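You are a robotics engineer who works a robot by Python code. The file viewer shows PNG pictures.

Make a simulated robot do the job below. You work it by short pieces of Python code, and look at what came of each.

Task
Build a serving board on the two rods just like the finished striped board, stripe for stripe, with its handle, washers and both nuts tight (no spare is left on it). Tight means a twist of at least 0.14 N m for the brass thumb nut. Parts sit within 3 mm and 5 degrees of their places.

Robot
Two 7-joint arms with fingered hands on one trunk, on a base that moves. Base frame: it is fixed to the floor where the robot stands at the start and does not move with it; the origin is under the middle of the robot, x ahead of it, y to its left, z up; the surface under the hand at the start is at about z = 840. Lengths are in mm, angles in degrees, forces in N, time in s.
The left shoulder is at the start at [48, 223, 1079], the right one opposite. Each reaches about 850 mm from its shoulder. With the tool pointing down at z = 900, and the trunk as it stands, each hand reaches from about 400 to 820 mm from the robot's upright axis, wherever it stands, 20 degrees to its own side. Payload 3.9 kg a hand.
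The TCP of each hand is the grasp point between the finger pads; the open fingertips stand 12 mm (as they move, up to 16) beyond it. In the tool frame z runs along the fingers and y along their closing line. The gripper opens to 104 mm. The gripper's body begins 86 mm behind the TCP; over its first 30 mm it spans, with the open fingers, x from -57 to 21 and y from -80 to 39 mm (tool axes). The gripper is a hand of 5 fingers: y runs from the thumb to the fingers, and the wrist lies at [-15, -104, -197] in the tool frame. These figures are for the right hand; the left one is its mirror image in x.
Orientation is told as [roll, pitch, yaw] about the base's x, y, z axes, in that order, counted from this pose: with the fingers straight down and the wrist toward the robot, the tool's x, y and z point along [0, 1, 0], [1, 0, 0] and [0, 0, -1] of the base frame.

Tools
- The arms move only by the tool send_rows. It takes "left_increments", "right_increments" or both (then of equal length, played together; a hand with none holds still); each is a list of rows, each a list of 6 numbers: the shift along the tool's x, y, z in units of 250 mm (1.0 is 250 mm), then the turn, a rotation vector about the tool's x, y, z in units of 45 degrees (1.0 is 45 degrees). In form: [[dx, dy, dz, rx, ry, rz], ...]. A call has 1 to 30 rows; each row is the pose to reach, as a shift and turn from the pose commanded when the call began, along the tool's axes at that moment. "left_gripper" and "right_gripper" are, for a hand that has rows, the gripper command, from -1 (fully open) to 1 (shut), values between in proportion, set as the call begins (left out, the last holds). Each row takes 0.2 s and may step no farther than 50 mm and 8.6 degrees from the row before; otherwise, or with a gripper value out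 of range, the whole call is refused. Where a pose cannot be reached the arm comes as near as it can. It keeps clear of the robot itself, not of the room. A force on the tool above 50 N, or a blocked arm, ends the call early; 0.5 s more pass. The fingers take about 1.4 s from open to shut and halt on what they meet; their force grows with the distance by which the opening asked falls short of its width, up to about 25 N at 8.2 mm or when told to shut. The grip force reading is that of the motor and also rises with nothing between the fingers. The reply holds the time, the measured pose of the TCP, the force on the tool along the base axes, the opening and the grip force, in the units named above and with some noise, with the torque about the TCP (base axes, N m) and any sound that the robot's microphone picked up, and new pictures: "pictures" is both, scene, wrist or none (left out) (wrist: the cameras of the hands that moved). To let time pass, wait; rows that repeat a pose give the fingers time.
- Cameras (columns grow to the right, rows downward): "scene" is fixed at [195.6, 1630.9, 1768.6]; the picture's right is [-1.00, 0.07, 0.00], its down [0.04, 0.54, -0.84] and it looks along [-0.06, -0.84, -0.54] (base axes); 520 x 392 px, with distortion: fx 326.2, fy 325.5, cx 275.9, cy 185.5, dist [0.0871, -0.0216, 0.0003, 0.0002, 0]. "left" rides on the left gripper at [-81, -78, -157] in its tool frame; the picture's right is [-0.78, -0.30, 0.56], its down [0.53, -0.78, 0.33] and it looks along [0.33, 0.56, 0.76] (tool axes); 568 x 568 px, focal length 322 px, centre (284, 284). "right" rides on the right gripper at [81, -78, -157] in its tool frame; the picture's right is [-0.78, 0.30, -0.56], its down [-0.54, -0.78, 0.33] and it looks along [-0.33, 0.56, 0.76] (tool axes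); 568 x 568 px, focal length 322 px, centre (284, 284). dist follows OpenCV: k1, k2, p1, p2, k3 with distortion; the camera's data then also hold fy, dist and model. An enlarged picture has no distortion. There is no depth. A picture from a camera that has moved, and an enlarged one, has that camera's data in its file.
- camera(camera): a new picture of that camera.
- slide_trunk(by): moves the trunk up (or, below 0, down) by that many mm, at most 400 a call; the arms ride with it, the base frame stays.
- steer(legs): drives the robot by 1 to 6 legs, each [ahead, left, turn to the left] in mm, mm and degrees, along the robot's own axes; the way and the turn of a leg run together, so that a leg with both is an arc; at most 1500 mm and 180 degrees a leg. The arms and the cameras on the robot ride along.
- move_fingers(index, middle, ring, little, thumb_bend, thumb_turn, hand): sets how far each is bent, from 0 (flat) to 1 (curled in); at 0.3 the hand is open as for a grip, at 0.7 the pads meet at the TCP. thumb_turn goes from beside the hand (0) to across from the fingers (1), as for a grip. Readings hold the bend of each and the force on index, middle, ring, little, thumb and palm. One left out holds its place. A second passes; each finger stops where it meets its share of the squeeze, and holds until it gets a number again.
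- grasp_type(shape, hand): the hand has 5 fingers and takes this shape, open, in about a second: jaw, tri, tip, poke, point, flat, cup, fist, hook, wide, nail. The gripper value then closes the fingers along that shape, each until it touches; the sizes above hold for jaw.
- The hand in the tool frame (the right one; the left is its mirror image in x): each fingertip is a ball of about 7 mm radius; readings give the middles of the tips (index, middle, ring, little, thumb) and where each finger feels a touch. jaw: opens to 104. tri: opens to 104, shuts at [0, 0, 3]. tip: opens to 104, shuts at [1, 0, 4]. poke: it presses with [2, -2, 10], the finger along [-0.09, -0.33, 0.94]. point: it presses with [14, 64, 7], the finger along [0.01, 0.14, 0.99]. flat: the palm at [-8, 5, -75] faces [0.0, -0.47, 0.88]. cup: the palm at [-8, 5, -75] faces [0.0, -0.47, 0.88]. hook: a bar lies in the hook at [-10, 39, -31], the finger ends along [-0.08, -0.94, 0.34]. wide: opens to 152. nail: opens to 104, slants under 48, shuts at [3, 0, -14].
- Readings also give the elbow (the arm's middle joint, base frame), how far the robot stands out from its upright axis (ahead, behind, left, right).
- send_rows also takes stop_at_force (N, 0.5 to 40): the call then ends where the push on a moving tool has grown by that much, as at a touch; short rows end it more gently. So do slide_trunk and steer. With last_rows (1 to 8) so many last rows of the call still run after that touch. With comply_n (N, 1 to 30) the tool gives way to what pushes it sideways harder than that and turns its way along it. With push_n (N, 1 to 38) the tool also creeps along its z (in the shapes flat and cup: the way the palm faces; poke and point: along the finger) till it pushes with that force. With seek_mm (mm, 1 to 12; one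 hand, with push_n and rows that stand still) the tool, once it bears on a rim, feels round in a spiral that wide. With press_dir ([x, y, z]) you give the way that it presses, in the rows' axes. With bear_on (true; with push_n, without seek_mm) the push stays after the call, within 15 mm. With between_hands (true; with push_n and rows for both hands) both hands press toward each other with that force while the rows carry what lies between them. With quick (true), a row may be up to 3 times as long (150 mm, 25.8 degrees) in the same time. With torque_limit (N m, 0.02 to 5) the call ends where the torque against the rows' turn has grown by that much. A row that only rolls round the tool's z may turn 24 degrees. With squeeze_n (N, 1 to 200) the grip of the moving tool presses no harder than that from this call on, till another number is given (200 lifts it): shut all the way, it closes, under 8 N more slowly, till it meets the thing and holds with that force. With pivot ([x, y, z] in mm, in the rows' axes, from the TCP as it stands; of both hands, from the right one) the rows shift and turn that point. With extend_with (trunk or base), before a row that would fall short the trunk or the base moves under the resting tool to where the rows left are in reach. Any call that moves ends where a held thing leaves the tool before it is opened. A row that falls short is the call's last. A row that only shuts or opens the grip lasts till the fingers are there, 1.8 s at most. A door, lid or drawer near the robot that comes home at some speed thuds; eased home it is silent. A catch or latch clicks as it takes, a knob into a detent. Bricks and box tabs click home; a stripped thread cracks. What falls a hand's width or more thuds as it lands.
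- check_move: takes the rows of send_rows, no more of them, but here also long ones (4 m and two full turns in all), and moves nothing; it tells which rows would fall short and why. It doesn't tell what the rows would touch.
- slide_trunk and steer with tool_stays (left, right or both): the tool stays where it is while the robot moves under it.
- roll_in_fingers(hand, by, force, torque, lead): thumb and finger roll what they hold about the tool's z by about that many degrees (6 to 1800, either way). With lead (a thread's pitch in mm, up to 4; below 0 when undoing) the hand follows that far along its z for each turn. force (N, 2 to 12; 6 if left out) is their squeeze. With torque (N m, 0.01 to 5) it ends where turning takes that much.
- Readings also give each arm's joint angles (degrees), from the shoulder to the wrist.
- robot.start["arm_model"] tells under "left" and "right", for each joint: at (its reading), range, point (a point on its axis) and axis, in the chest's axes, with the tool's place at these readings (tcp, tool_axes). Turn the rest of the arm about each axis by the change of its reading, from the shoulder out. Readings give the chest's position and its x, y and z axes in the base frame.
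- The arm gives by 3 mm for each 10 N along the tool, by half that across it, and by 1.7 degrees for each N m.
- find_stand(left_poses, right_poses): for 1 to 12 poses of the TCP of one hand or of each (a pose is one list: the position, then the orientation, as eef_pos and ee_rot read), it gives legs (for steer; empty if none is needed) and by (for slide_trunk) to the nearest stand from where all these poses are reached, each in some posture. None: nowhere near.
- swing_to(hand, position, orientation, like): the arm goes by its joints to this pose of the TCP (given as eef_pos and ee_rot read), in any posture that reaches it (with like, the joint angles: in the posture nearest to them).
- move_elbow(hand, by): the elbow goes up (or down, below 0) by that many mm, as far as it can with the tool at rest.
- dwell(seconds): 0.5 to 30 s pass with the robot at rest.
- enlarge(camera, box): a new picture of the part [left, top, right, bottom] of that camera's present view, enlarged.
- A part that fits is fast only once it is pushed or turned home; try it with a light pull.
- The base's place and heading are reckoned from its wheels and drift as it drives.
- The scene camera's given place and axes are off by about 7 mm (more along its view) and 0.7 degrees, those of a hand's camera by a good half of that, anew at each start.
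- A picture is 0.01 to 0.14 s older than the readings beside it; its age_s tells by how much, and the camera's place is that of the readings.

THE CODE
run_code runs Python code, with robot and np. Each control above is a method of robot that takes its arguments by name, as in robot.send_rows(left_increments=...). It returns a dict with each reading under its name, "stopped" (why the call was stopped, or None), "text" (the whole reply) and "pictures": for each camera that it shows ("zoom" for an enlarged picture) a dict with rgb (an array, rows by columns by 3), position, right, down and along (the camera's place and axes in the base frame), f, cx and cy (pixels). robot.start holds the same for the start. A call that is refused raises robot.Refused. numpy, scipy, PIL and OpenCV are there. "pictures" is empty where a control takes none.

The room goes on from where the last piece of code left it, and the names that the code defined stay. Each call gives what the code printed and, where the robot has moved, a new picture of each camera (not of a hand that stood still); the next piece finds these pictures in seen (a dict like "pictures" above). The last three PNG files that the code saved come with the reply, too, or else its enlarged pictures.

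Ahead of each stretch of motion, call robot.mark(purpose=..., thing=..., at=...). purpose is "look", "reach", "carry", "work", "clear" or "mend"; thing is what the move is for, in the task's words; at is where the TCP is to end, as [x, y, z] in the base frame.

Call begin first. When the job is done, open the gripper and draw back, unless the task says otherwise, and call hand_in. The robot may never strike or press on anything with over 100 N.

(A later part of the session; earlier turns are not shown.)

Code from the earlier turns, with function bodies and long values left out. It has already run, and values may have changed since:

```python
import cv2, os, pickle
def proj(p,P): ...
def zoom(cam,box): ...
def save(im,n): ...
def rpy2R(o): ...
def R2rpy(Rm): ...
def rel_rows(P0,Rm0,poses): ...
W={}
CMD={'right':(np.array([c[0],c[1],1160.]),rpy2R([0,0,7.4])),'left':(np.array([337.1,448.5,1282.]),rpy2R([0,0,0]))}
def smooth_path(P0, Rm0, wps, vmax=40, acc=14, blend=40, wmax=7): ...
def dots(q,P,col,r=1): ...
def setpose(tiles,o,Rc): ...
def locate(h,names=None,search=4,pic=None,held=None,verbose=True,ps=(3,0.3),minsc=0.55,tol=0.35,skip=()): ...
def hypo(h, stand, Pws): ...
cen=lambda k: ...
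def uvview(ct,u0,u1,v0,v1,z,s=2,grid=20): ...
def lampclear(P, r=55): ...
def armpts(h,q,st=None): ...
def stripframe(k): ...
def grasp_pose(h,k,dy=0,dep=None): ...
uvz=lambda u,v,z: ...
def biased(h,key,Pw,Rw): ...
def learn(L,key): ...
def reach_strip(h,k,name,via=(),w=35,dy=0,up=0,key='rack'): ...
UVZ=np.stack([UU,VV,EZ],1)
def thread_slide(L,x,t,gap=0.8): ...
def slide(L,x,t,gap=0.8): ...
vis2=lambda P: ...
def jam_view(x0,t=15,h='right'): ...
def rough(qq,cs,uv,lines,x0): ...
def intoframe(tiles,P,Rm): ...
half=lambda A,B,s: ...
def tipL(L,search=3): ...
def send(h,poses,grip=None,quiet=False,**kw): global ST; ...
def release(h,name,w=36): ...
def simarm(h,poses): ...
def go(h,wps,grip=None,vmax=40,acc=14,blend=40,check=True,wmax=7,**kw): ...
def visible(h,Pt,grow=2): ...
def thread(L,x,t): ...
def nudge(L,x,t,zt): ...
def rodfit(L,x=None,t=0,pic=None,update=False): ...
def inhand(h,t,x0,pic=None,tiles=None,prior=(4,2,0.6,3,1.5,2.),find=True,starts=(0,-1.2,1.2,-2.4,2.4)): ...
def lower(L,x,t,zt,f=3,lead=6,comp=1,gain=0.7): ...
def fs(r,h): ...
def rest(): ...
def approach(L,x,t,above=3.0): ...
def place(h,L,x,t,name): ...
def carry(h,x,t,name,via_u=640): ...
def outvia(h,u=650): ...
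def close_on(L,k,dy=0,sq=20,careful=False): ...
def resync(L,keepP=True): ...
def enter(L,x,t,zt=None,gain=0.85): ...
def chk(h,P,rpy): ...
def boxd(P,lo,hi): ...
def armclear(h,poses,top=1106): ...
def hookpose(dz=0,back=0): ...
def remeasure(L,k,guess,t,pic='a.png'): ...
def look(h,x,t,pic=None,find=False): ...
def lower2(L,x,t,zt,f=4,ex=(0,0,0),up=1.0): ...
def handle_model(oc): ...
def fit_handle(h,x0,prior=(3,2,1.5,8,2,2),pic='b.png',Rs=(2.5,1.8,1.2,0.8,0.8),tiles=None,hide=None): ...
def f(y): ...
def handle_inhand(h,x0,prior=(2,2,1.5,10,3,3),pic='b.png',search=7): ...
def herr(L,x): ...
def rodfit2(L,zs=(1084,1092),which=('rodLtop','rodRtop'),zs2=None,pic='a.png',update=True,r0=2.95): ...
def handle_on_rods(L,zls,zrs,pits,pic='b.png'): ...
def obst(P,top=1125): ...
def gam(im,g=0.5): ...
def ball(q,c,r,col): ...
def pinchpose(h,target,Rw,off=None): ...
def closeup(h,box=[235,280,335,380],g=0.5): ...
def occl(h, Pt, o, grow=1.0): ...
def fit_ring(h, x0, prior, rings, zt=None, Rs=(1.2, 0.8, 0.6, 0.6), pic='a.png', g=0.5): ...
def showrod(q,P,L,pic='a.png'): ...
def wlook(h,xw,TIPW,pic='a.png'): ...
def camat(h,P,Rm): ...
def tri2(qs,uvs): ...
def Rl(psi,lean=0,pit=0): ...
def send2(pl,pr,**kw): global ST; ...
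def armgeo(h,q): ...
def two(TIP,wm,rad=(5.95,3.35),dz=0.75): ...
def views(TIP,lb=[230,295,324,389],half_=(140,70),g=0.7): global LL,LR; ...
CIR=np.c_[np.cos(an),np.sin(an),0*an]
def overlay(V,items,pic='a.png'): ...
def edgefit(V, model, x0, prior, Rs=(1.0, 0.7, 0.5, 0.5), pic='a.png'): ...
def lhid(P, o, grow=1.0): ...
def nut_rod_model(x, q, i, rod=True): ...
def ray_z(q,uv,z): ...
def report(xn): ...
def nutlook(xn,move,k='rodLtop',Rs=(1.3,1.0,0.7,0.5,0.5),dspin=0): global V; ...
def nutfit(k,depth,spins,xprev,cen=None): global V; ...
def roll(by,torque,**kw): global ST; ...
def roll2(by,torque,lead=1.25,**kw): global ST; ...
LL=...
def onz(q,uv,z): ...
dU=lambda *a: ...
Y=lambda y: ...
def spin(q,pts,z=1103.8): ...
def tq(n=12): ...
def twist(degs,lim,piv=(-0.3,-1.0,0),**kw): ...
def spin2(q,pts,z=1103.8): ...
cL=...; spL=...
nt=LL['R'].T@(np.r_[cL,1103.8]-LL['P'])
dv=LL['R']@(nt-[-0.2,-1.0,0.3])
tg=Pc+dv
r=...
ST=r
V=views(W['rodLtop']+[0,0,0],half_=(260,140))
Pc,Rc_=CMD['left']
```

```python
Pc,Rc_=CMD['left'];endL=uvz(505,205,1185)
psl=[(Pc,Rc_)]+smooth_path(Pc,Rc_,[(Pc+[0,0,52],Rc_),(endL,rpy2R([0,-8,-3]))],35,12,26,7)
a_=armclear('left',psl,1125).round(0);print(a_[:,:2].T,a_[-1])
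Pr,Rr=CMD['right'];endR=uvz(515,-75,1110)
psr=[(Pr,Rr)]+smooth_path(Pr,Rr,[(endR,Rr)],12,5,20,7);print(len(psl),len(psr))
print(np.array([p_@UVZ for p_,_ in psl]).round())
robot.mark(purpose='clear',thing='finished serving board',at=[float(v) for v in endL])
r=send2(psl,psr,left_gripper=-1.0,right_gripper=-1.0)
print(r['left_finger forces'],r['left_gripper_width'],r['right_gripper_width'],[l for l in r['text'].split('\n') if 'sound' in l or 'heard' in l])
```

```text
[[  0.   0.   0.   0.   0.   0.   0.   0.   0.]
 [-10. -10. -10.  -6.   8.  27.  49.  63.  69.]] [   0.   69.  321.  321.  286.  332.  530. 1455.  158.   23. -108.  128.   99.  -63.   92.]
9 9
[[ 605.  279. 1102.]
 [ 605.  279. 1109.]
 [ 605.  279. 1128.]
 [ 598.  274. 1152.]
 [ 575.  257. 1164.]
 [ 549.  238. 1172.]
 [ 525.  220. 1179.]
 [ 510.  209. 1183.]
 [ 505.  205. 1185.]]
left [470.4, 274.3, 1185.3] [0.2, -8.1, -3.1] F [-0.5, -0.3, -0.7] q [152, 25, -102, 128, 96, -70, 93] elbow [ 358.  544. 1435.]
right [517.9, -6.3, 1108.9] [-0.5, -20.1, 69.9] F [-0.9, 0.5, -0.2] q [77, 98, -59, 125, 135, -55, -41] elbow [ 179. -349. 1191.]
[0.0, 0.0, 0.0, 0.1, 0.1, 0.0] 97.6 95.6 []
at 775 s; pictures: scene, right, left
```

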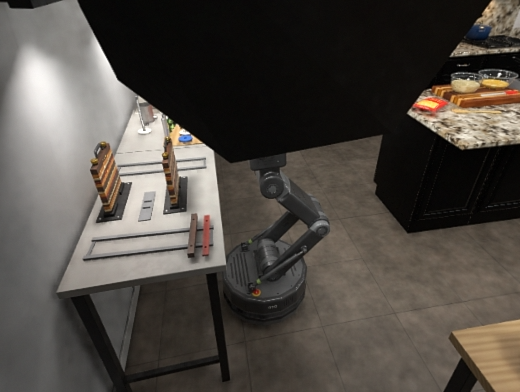

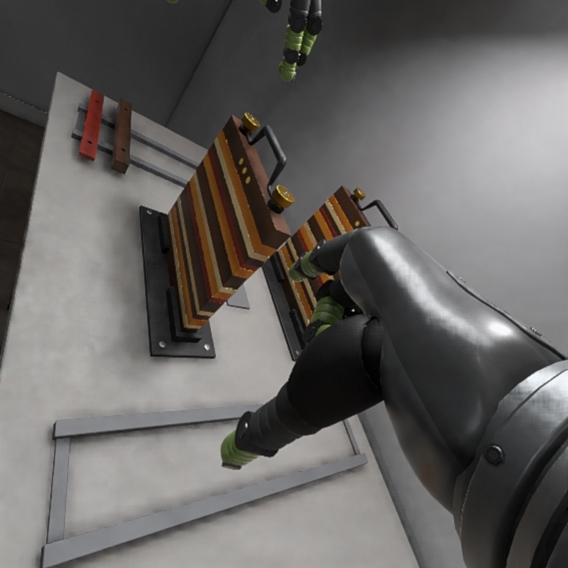

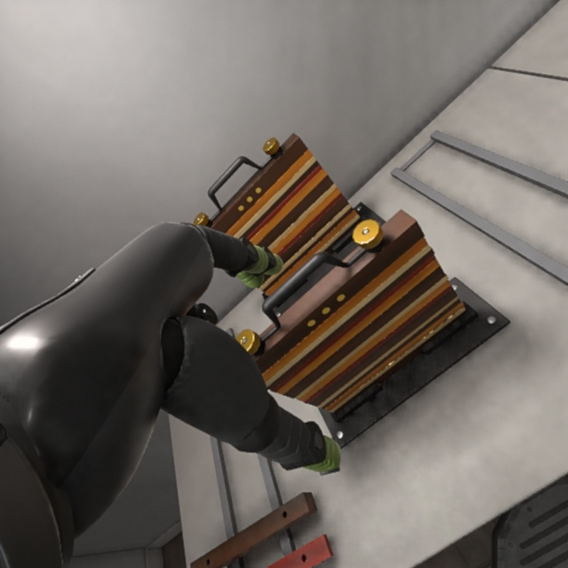

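```python
LL=locate('left');LR=locate('right')
def facerect(h,L,u,boxes,s=2.4):
    vs=np.arange(335,65,-1/s);zs=np.arange(1135,835,-1/s);Vv,Zz=np.meshgrid(vs,zs)
    Pw=np.stack([np.full_like(Vv,u),Vv,Zz],-1)@UVZ.T
    out=np.zeros(Vv.shape+(3,),np.uint8)
    for b in boxes:
        z_=setpose([zoom(h,b)],L['o'],L['Rc'])[0];uv=proj(z_,Pw).astype(np.float32)
        m=(uv.min(-1)>0)&(uv.max(-1)<567);out[m]=cv2.remap(gam(z_['rgb'],0.65),uv[...,0],uv[...,1],cv2.INTER_LINEAR)[m]
    return out
A_=facerect('right',LR,594.5,[[120,100,360,340]])
B_=facerect('left',LL,594.5,[[230,190,480,440]])
C_=facerect('left',LL,862,[[180,115,370,305]])
save(np.hstack([A_,B_,C_]),'cmp.png')
ims=[]
for k in ('rodLtop','rodRtop'):
    uv=proj(setpose([LR['p']],LR['o'],LR['Rc'])[0],W[k]-[0,0,8]);z_=setpose([zoom('right',[uv[0]-30,uv[1]-30,uv[0]+30,uv[1]+30])],LR['o'],LR['Rc'])[0]
    z_=dict(z_);z_['rgb']=gam(z_['rgb'],0.65).copy();dots(z_,W[k]+[1.3,-0.4,-0.6]+12.6*CIR,(0,255,255),1);ims.append(z_['rgb'])
save(np.hstack(ims),'nuts.png')
save(gam(robot.enlarge(camera='scene',box=[65,115,235,275])['pictures']['zoom']['rgb'],0.75),'s.png')
```

```text
left located: tool [ 472.04  272.84 1185.32] [ 0.16 -8.08 -3.17] shift [-1.01  0.04  0.06] [ 0.08  0.04 -0.06] n 4 sd [0.65 0.75 0.34 0.07 0.07 0.04] rms 0.06 out []
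right located: tool [ 519.13   -7.02 1108.2 ] [ -0.44 -20.09  69.96] shift [-0.98 -1.72 -0.78] [ 0.07  0.03 -0.09] n 6 sd [0.66 0.19 0.51 0.04 0.06 0.03] rms 0.06 out [('screwNL', 0.5)]
at 788 s; pictures: cmp.png, nuts.png, s.png
```

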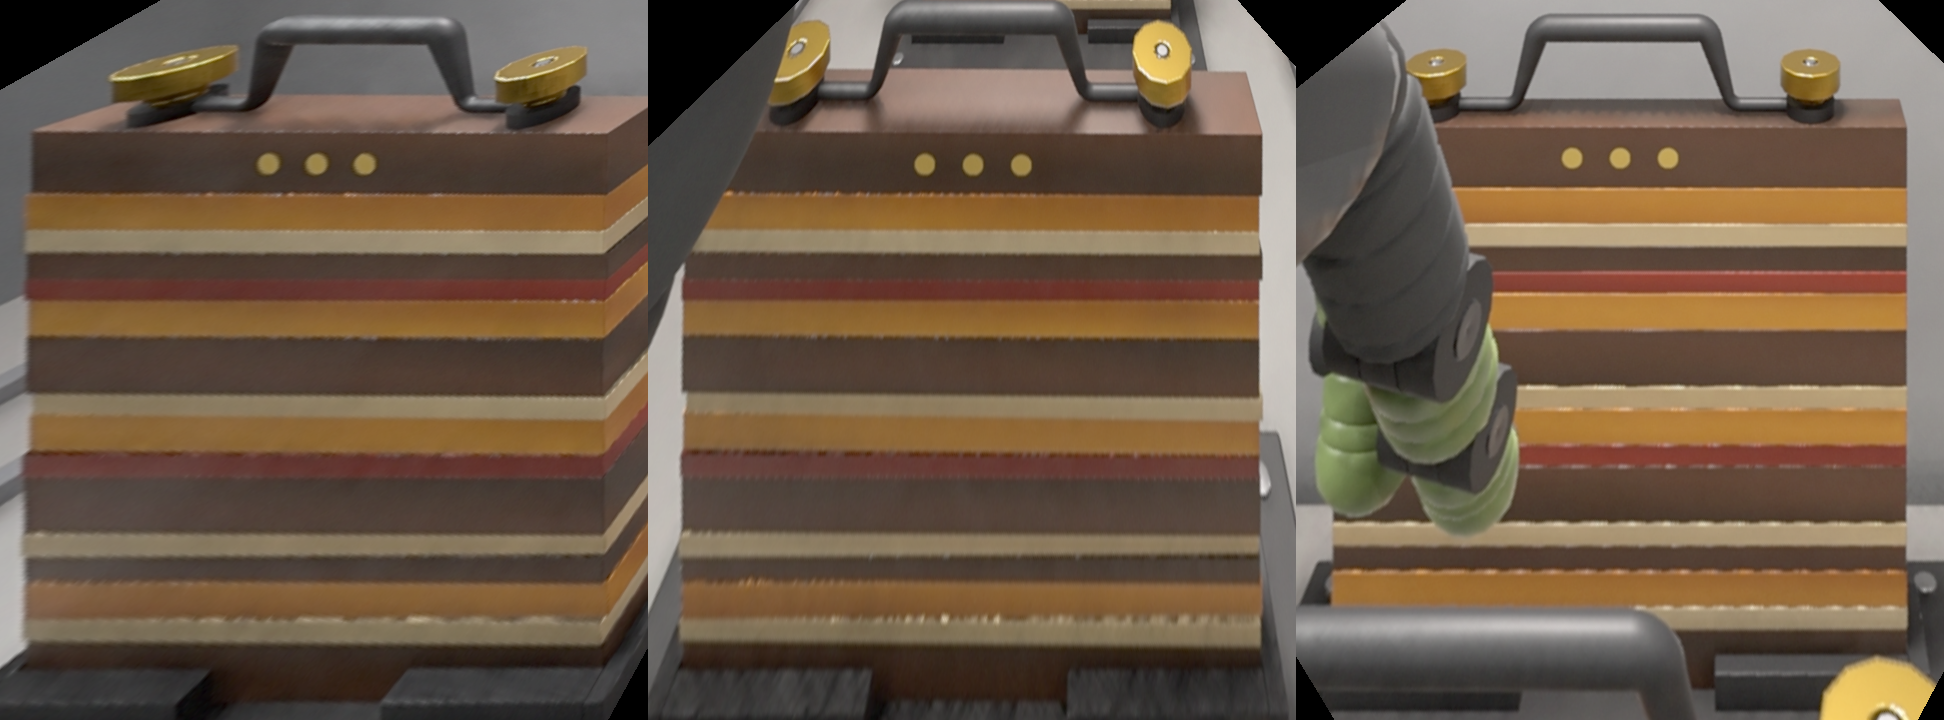

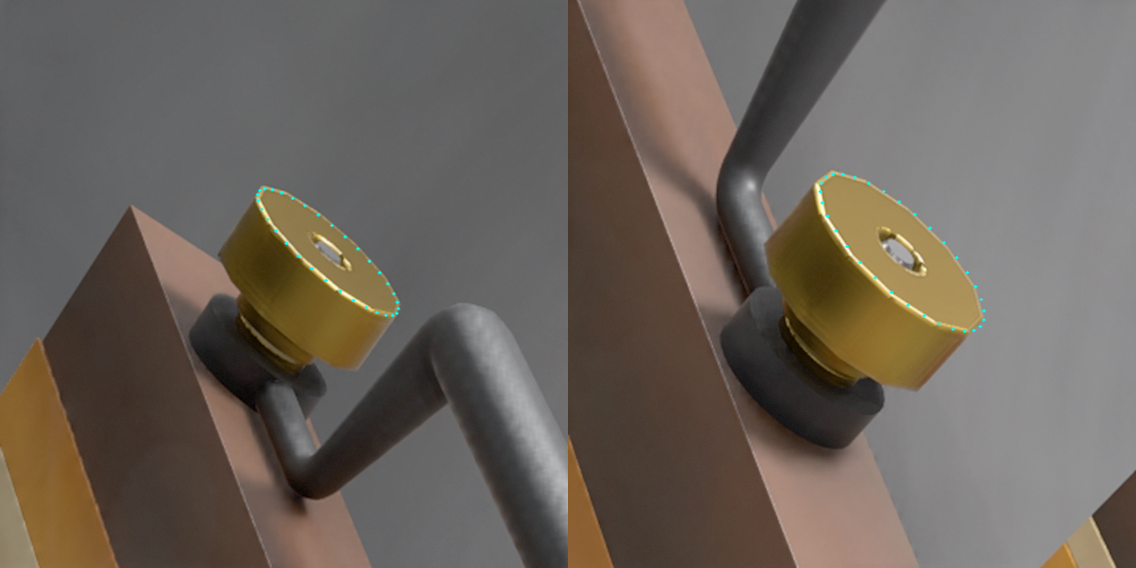

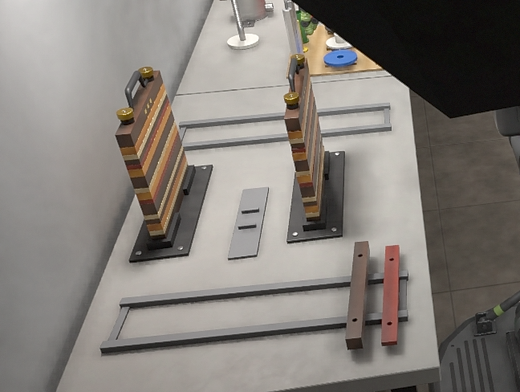

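Request:
hand_in()

```text
Handed in.
```

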